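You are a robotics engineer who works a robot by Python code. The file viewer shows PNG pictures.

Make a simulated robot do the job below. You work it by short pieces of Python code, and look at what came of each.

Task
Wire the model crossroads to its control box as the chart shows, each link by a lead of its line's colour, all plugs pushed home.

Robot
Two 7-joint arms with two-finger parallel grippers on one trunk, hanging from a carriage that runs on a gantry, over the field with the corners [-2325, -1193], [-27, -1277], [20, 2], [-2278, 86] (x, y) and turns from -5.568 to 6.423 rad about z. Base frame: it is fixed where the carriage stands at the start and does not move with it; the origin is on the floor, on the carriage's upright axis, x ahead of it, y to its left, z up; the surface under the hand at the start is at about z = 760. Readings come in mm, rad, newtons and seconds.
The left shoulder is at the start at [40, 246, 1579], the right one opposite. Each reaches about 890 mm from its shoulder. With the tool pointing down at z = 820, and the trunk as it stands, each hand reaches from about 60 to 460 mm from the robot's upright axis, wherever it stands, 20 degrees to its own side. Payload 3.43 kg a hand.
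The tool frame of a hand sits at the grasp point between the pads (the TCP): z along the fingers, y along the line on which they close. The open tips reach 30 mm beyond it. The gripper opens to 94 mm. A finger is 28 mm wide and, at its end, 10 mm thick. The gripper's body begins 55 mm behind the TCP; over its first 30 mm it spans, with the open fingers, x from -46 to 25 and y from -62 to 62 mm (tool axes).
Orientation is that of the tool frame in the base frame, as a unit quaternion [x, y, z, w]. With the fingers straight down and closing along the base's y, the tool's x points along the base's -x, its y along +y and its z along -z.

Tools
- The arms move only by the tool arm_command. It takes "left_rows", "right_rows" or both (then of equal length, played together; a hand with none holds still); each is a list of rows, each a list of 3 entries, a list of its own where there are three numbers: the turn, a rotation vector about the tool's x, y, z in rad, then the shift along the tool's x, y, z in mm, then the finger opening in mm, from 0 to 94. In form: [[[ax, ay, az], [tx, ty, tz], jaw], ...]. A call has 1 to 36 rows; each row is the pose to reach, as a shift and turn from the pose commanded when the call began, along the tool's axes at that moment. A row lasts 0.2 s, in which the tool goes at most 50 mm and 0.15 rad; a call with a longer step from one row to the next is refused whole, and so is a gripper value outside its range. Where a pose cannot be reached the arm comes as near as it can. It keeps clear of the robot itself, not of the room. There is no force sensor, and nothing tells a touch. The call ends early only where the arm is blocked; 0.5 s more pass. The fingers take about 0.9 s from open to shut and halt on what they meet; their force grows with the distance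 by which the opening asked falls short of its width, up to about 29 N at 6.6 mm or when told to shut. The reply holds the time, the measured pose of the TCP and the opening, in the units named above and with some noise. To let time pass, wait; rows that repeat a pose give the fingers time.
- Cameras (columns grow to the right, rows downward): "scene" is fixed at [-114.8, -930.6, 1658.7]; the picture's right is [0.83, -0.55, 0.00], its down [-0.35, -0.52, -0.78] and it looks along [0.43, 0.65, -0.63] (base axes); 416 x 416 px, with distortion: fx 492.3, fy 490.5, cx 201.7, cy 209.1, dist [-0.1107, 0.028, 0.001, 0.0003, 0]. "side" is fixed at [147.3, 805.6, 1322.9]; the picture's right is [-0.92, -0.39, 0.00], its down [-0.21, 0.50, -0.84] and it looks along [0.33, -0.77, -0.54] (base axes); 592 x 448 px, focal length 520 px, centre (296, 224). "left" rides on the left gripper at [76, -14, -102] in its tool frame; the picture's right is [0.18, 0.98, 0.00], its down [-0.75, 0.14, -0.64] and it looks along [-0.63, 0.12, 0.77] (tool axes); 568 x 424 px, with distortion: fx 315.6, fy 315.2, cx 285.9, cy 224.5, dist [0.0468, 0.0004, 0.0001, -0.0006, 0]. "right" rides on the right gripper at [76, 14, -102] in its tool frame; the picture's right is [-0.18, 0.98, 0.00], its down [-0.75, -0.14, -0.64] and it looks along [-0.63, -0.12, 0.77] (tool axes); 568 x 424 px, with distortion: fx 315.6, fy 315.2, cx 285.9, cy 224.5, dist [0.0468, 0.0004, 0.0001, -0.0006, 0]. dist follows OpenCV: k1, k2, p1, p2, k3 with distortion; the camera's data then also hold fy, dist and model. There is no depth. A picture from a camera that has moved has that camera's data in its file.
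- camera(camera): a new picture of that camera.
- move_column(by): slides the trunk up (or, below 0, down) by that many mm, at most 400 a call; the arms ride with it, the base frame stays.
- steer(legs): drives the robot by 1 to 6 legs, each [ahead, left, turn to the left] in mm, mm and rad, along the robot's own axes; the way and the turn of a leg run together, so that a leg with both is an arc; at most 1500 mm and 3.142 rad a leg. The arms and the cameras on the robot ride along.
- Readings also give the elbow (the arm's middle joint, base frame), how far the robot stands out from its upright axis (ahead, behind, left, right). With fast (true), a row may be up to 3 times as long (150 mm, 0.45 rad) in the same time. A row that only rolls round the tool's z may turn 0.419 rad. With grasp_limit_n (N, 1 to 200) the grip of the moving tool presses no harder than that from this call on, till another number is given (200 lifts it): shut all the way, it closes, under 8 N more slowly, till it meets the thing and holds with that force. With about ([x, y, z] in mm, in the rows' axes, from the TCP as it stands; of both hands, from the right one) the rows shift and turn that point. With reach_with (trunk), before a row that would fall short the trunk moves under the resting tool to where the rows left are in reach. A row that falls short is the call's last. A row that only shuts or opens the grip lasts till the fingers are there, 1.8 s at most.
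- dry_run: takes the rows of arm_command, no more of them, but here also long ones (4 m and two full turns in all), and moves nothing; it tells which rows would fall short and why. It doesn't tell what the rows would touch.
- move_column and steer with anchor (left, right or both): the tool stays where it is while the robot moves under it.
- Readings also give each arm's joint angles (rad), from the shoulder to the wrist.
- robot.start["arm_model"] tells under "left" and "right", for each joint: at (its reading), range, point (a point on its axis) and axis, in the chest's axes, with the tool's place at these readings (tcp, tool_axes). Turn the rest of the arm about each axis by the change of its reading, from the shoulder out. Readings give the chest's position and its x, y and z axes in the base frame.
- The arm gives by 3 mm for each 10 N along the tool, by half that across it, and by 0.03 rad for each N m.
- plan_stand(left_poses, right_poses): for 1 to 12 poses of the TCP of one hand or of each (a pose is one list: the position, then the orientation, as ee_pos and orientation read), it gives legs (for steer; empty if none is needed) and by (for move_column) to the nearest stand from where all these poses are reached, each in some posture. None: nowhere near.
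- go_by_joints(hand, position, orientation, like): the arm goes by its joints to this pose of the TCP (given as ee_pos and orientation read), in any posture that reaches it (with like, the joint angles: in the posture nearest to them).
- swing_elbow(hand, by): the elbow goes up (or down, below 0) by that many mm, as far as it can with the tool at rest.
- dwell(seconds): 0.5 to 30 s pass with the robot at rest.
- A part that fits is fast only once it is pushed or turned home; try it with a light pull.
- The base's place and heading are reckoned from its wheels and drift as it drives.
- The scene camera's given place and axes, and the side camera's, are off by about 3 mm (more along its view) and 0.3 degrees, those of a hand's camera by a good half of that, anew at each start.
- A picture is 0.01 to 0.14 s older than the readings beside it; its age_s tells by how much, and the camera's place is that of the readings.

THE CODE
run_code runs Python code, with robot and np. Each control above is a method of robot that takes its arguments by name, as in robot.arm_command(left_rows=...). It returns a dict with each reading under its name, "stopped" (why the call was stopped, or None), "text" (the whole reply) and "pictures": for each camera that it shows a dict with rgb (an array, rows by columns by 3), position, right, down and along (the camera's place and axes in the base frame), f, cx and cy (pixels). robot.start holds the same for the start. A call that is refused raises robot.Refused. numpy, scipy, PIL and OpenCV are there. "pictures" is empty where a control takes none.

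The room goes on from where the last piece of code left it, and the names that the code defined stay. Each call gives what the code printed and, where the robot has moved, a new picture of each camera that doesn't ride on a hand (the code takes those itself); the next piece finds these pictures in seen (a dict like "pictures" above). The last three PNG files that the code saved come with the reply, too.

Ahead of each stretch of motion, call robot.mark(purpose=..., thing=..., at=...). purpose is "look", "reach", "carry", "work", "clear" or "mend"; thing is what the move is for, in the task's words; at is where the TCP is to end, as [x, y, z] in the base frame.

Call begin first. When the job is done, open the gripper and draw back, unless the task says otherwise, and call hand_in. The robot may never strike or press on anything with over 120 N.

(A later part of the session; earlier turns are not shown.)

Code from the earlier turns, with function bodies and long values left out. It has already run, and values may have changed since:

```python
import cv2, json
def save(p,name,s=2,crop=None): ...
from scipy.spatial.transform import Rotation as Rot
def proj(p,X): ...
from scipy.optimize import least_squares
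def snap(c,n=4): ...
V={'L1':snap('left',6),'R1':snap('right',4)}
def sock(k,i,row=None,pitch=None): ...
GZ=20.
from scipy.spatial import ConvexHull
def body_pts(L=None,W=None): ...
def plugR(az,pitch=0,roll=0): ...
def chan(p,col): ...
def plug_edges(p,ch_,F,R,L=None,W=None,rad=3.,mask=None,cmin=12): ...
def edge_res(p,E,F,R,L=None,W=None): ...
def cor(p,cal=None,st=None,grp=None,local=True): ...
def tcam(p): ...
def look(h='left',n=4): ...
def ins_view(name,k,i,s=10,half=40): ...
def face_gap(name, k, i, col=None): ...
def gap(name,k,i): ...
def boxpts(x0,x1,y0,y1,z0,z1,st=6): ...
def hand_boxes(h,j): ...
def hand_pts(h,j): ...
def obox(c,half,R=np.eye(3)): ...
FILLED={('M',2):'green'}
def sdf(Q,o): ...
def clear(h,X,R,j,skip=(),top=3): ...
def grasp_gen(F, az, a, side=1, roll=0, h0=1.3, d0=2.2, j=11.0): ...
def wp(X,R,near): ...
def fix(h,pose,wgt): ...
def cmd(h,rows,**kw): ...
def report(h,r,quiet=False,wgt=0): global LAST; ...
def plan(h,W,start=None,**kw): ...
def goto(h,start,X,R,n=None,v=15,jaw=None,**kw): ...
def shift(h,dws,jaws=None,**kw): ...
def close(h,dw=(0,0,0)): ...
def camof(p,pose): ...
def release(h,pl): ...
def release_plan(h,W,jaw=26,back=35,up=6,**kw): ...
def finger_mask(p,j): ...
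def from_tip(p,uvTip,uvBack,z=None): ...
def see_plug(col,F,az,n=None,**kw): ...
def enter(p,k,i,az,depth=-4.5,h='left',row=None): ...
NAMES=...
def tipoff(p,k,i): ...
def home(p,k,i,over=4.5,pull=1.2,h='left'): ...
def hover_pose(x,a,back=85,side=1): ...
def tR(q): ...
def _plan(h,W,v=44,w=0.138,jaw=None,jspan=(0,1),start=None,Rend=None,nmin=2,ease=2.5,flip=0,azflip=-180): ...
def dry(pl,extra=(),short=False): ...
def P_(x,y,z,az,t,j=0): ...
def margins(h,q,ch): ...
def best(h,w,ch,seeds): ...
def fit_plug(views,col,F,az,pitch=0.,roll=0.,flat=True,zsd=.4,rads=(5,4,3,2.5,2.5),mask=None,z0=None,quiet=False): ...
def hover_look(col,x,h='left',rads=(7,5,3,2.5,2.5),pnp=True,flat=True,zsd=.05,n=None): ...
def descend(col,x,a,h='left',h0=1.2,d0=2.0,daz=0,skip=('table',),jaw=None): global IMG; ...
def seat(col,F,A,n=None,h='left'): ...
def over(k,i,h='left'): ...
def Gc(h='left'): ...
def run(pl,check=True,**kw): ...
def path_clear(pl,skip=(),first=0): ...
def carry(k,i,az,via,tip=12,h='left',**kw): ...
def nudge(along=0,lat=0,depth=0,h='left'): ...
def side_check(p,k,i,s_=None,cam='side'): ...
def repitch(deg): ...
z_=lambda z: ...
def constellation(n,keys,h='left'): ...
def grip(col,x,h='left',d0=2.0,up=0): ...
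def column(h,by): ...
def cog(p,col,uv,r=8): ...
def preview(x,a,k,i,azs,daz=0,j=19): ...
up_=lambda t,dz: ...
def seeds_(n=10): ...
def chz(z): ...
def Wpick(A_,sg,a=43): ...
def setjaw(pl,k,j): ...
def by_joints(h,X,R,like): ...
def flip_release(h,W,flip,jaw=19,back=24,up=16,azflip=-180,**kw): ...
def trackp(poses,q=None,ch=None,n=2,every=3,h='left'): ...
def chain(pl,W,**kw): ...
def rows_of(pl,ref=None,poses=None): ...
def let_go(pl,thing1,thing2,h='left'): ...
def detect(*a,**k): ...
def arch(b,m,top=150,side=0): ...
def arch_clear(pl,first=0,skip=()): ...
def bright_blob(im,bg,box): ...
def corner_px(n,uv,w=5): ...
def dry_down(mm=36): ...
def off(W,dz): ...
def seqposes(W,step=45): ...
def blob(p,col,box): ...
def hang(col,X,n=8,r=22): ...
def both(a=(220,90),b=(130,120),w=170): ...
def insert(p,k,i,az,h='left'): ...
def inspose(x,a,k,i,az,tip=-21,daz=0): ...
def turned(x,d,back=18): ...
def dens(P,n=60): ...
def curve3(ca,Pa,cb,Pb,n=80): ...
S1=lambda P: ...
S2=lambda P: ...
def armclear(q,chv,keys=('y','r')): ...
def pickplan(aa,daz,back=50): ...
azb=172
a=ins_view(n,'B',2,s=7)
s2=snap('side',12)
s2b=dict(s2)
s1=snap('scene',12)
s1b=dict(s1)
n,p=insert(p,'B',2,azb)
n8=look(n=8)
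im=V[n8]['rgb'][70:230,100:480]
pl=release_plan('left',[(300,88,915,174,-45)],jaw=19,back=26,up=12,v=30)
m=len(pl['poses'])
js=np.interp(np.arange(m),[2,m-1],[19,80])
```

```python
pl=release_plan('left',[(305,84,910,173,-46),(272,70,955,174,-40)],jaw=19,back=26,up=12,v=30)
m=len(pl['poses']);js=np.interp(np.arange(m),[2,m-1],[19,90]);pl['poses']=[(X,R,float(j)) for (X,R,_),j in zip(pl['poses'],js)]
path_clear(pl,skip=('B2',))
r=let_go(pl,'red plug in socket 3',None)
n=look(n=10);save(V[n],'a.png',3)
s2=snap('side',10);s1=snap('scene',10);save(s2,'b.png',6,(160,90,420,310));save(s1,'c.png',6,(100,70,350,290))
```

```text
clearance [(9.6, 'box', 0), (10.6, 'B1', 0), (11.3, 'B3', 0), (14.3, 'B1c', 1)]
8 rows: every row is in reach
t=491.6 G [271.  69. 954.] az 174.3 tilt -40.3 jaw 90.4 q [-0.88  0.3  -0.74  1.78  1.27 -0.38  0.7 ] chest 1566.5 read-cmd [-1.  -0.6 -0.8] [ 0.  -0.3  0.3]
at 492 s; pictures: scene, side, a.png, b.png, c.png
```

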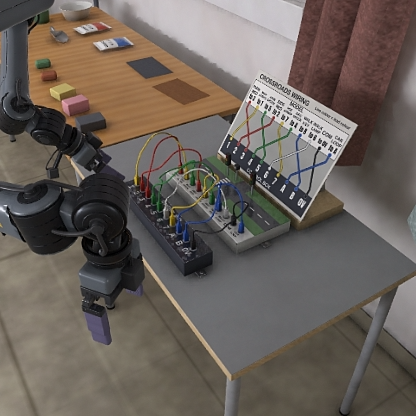

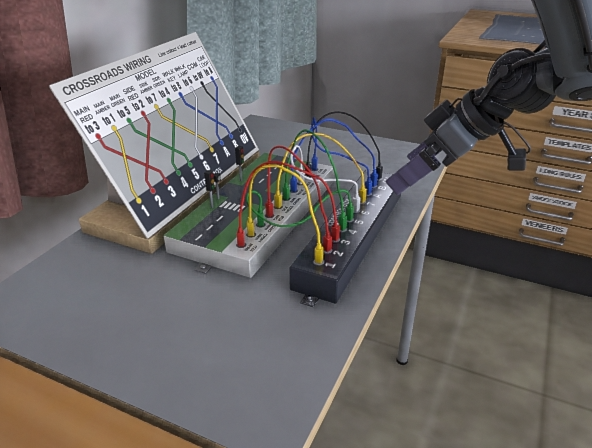

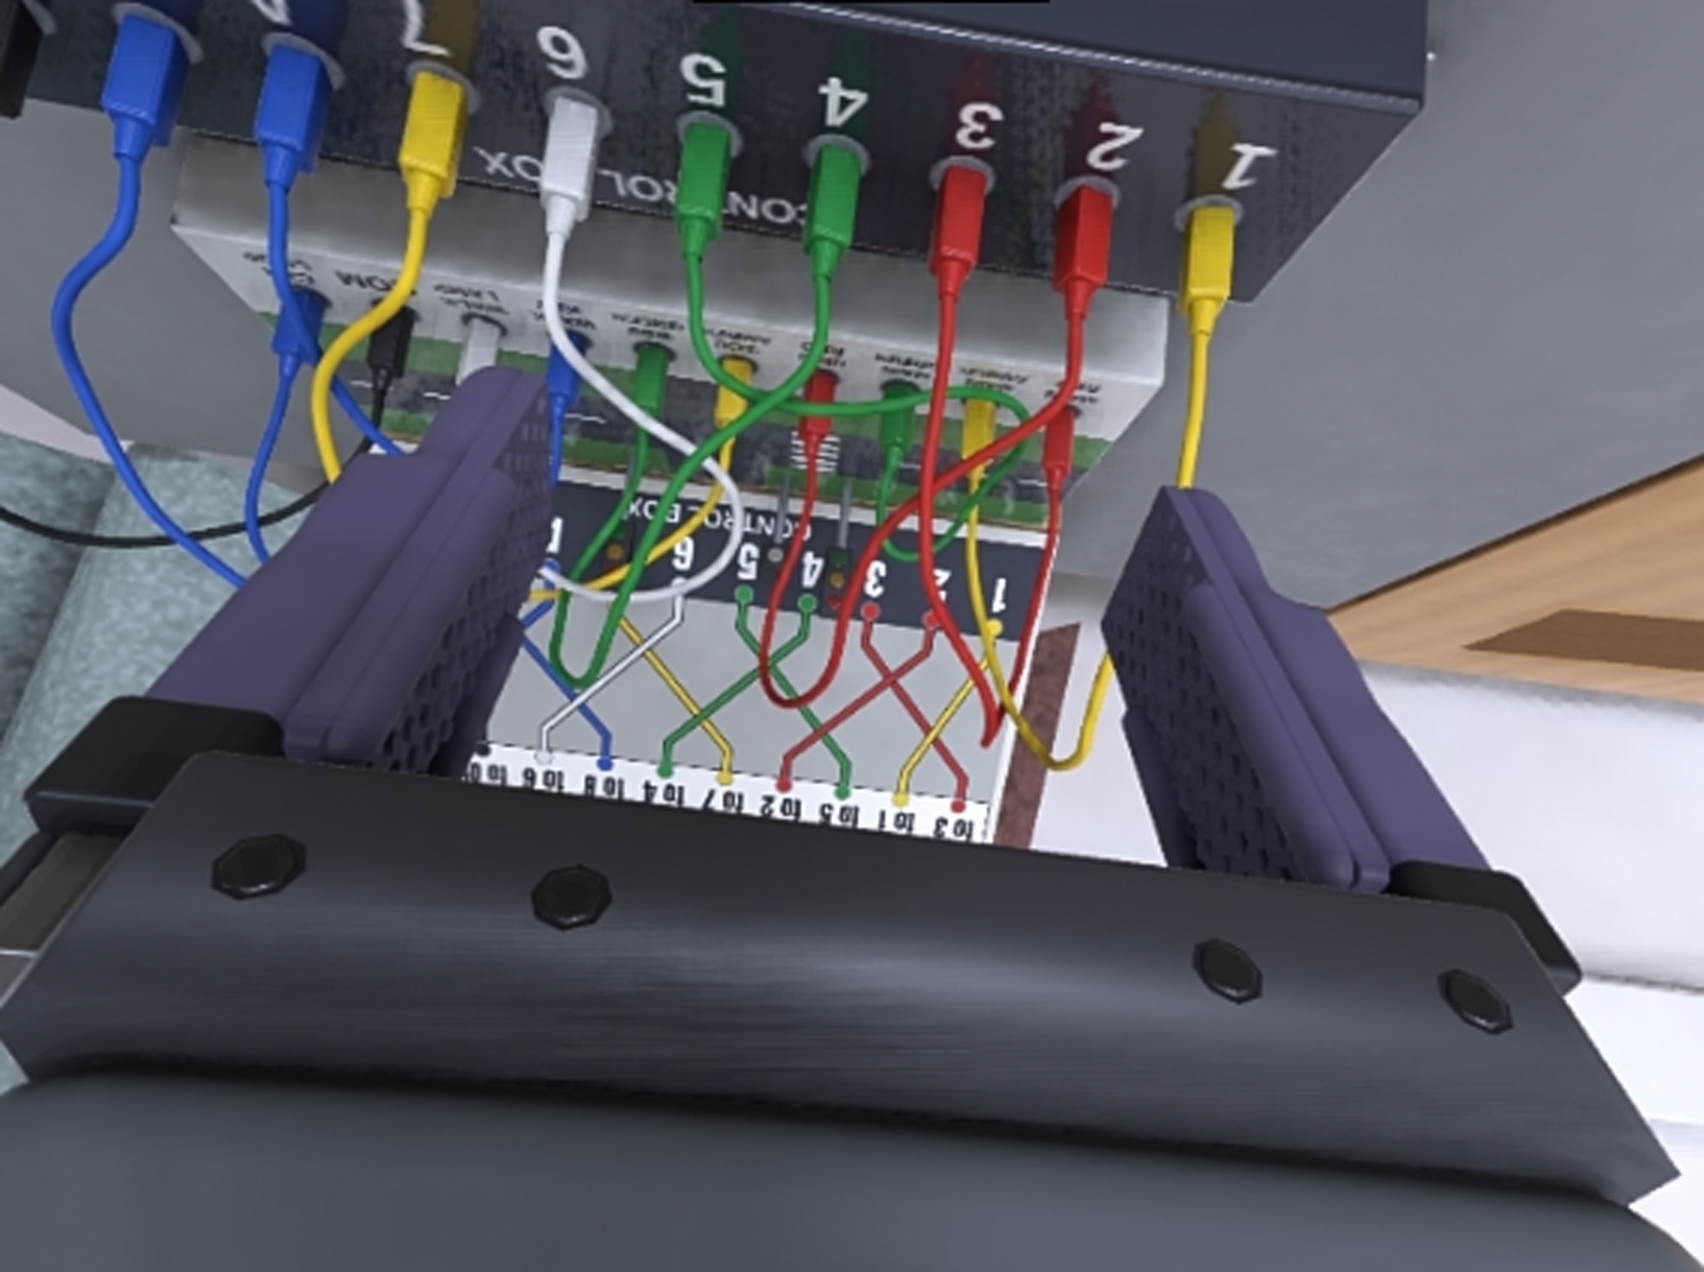

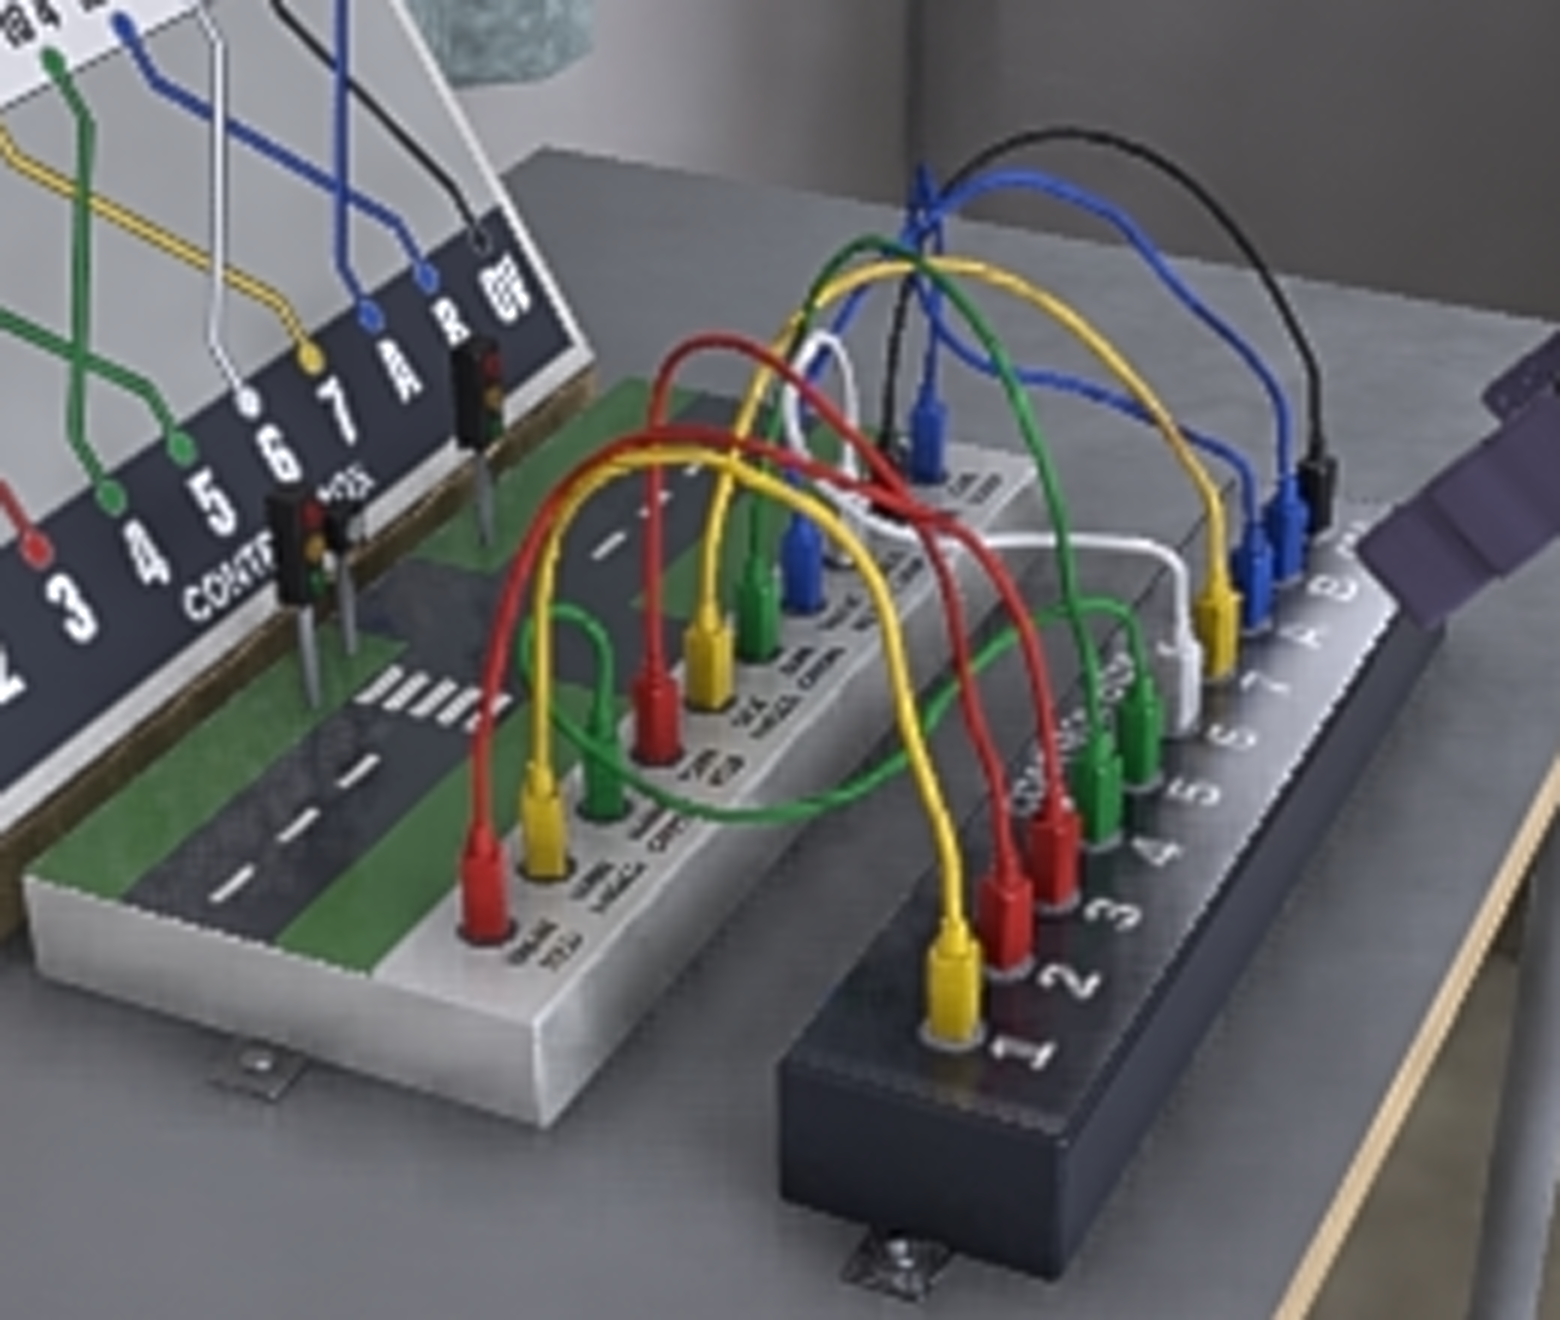

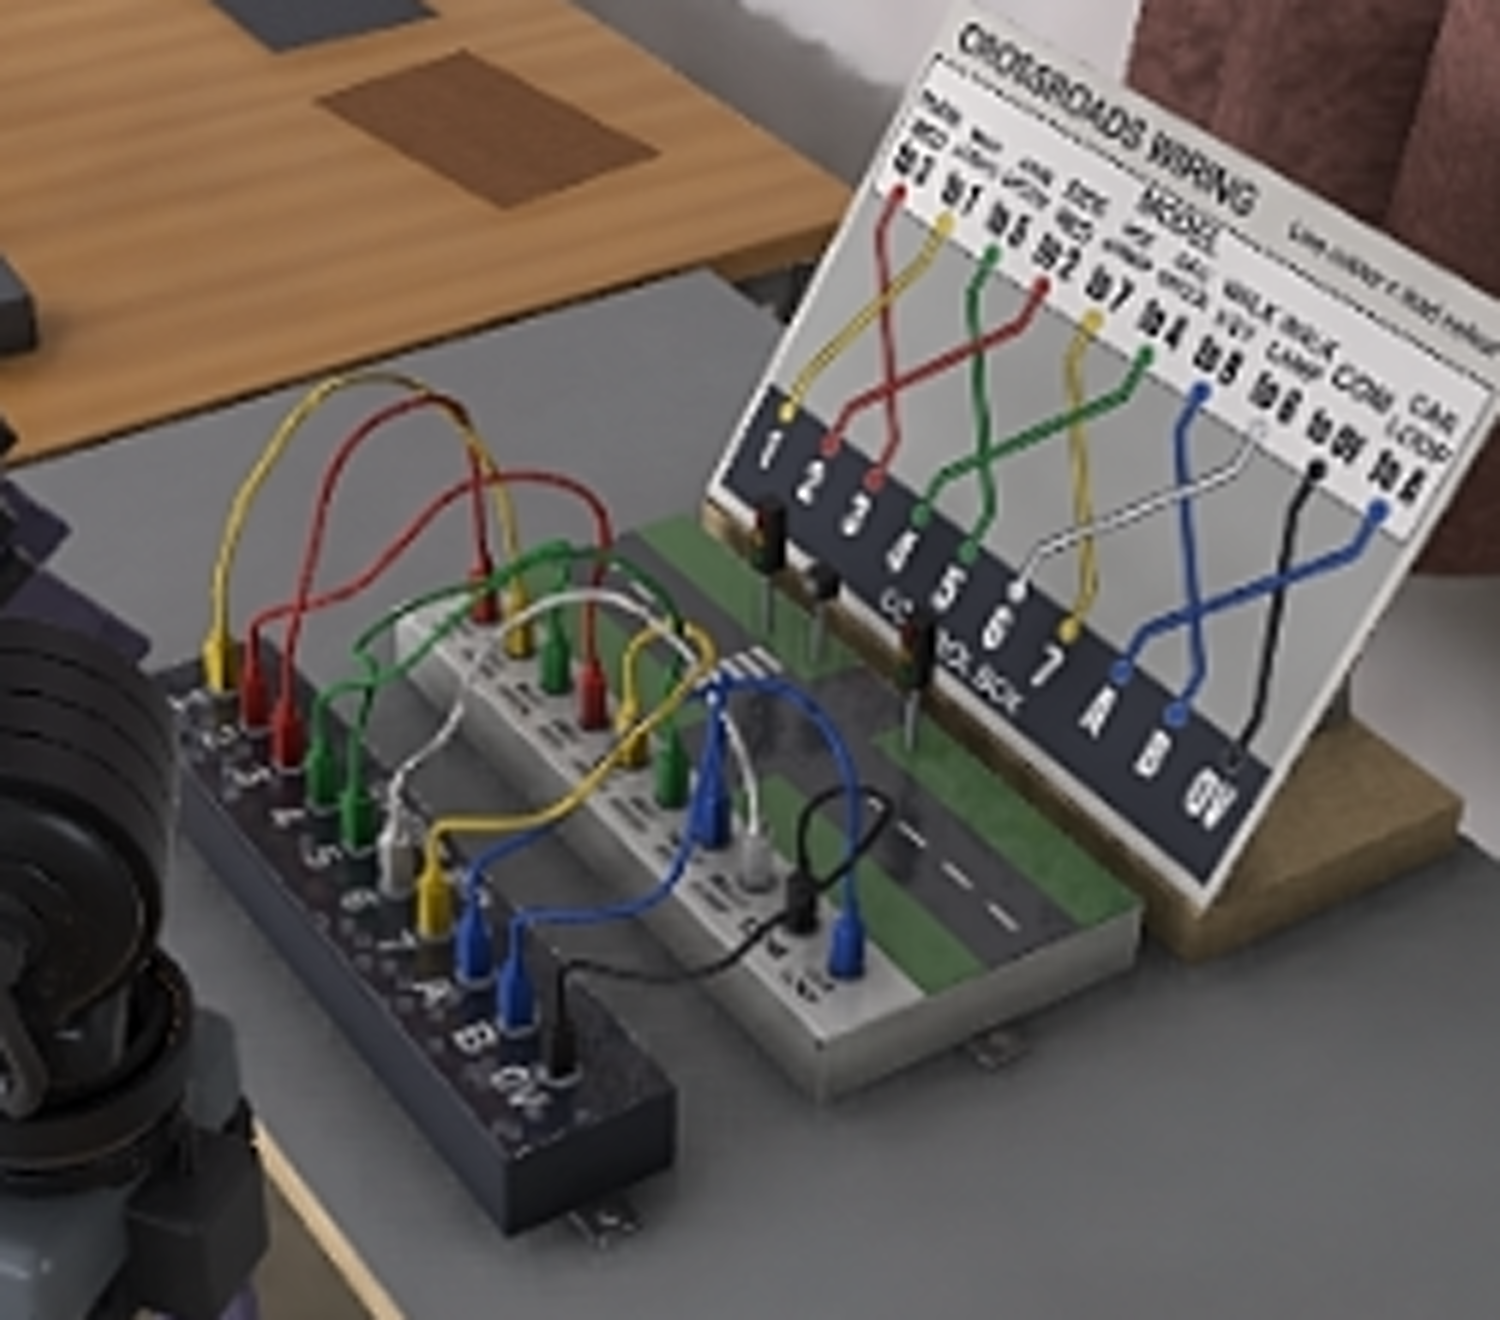

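```python
ph=cor(V[n]);c1,c2=cor(s1),cor(s2)
def upR(yaw):return Rot.from_euler('z',yaw,degrees=True).as_matrix()@plugR(0,90,0)
def tile(c,k,i,half,s_,yaw):
    F=sock(k,i);u=proj(c,F+[0,0,14])[0];H,W_=c['rgb'].shape[:2];x0,y0=int(u[0]-half*.7),int(u[1]-half);w=int(half*1.4)
    im=cv2.warpAffine(c['rgb'],np.array([[s_,0,(-x0+.5)*s_-.5],[0,s_,(-y0+.5)*s_-.5]],float),(w*s_,2*half*s_),flags=cv2.INTER_CUBIC)
    im=(255*(im/255.)**.7).astype(np.uint8);T_=lambda uv:np.round(((np.atleast_2d(uv)-[x0,y0]+.5)*s_-.5)*16).astype(np.int32)
    uv=proj(c,F+body_pts()@upR(yaw).T);cv2.polylines(im,[T_(uv[ConvexHull(uv).vertices])],True,(0,255,255),1,cv2.LINE_AA,4)
    th=np.linspace(0,2*np.pi,40);cv2.polylines(im,[T_(proj(c,F+9*np.c_[np.cos(th),np.sin(th),0*th]))],True,(255,0,255),1,cv2.LINE_AA,4);return im
YAW={}
for (k,i),col in sorted(FILLED.items()):
    bestc=None
    for y0 in (0,-20,20,40):
        x=np.array([y0,0.])
        try:
            for rad in(3,2):
                E=[plug_edges(c,chan(c,col),sock(k,i)+[0,0,x[1]],upR(x[0]),rad=rad,mask=None) for c in(ph,c2)]
                f=lambda x:np.r_[np.concatenate([edge_res(c,e,sock(k,i)+[0,0,x[1]],upR(x[0])) for c,e in zip((ph,c2),E) if len(e)]),x[1]/3,(x[0]-y0)/100]
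                s=least_squares(f,x,loss='soft_l1',f_scale=.3);x=s.x
            sc=s.cost/len(s.fun)
            if bestc is None or sc<bestc[0]:bestc=(sc,x)
        except Exception as e:pass
    YAW[k,i]=bestc[1][0] if bestc else 0
    print(NAMES[k][i],col,None if bestc is None else bestc[1].round(1))
save(np.hstack([tile(ph,'B',i,30,4,YAW['B',i]) for i in range(10)]),'a.png',1.1)
save(np.vstack([np.hstack([tile(c2,k,i,15,8,YAW[k,i]) for i in range(10)]) for k in 'BM']),'b.png',1.1)
save(np.vstack([np.hstack([tile(c1,k,i,12,10,YAW[k,i]) for i in range(10)]) for k in 'BM']),'c.png',1.1)
```

```text
socket 1 yellow [ 8.  -0.6]
socket 2 red [-22.5  -0.1]
socket 3 red [-8.4 -0.3]
socket 4 green [68.7 -0.2]
socket 5 green [-3.8 -0.2]
socket 6 white [-9.3 -0.1]
socket 7 yellow [-8.8 -0.1]
socket A blue [-12.1   0. ]
socket B blue [-12.2   0.1]
socket 0V black [-0.3  0.2]
MAIN RED red [16.8 -0.5]
MAIN AMBER yellow [24.2 -0.3]
MAIN GREEN green [22.3  0. ]
SIDE RED red [10.6 -0.1]
SIDE AMBER yellow [32.5 -1.2]
SIDE GREEN green [-5.3 -0.3]
WALK KEY blue [ 0.2 -0.9]
WALK LAMP white [62.8  0.8]
COM black [-2.8  0.7]
CAR LOOP blue [18.   0.4]
at 492 s; pictures: a.png, b.png, c.png
```

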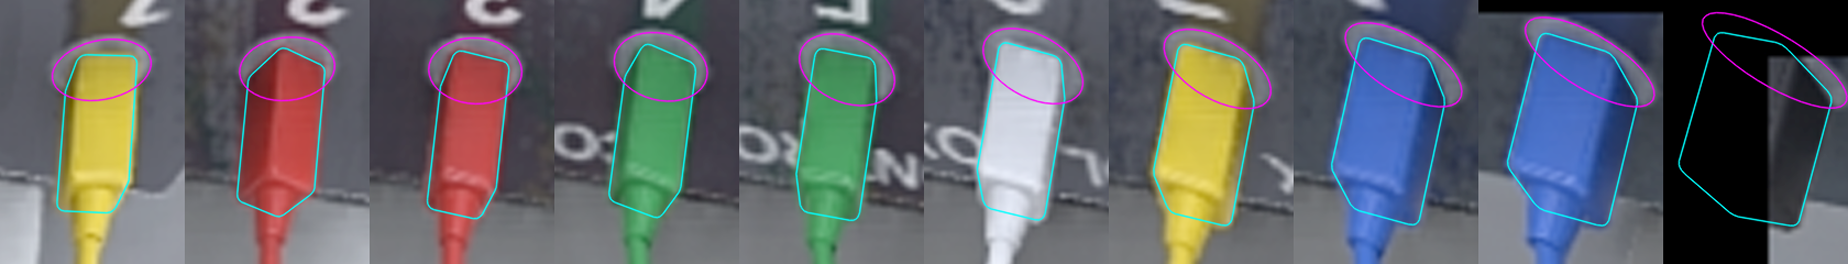

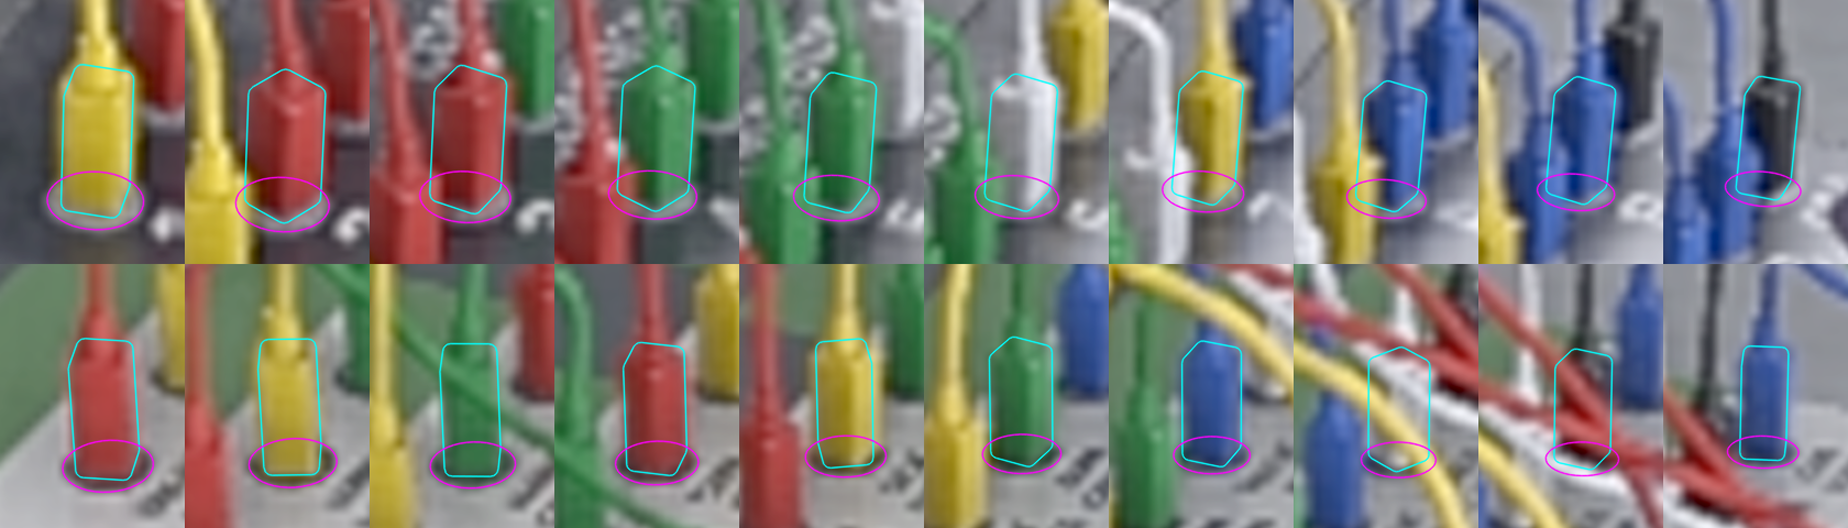

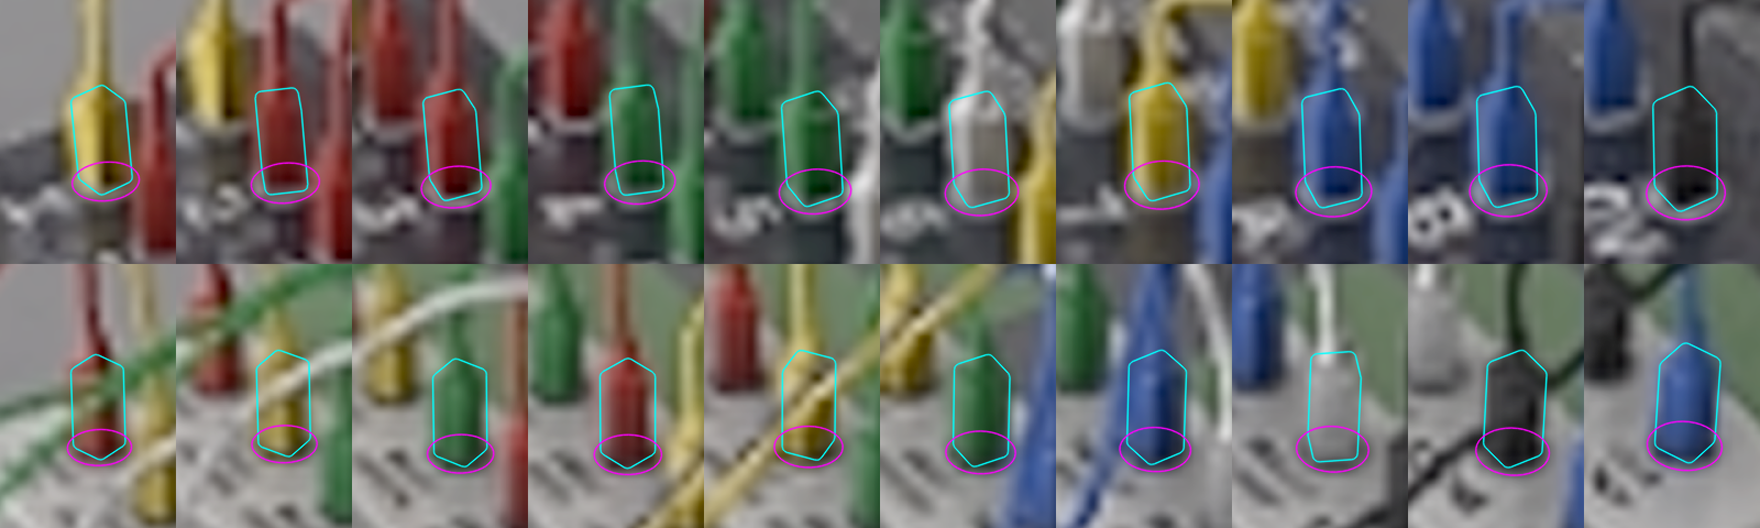

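Request:
hand_in()

```text
Handed in.
```

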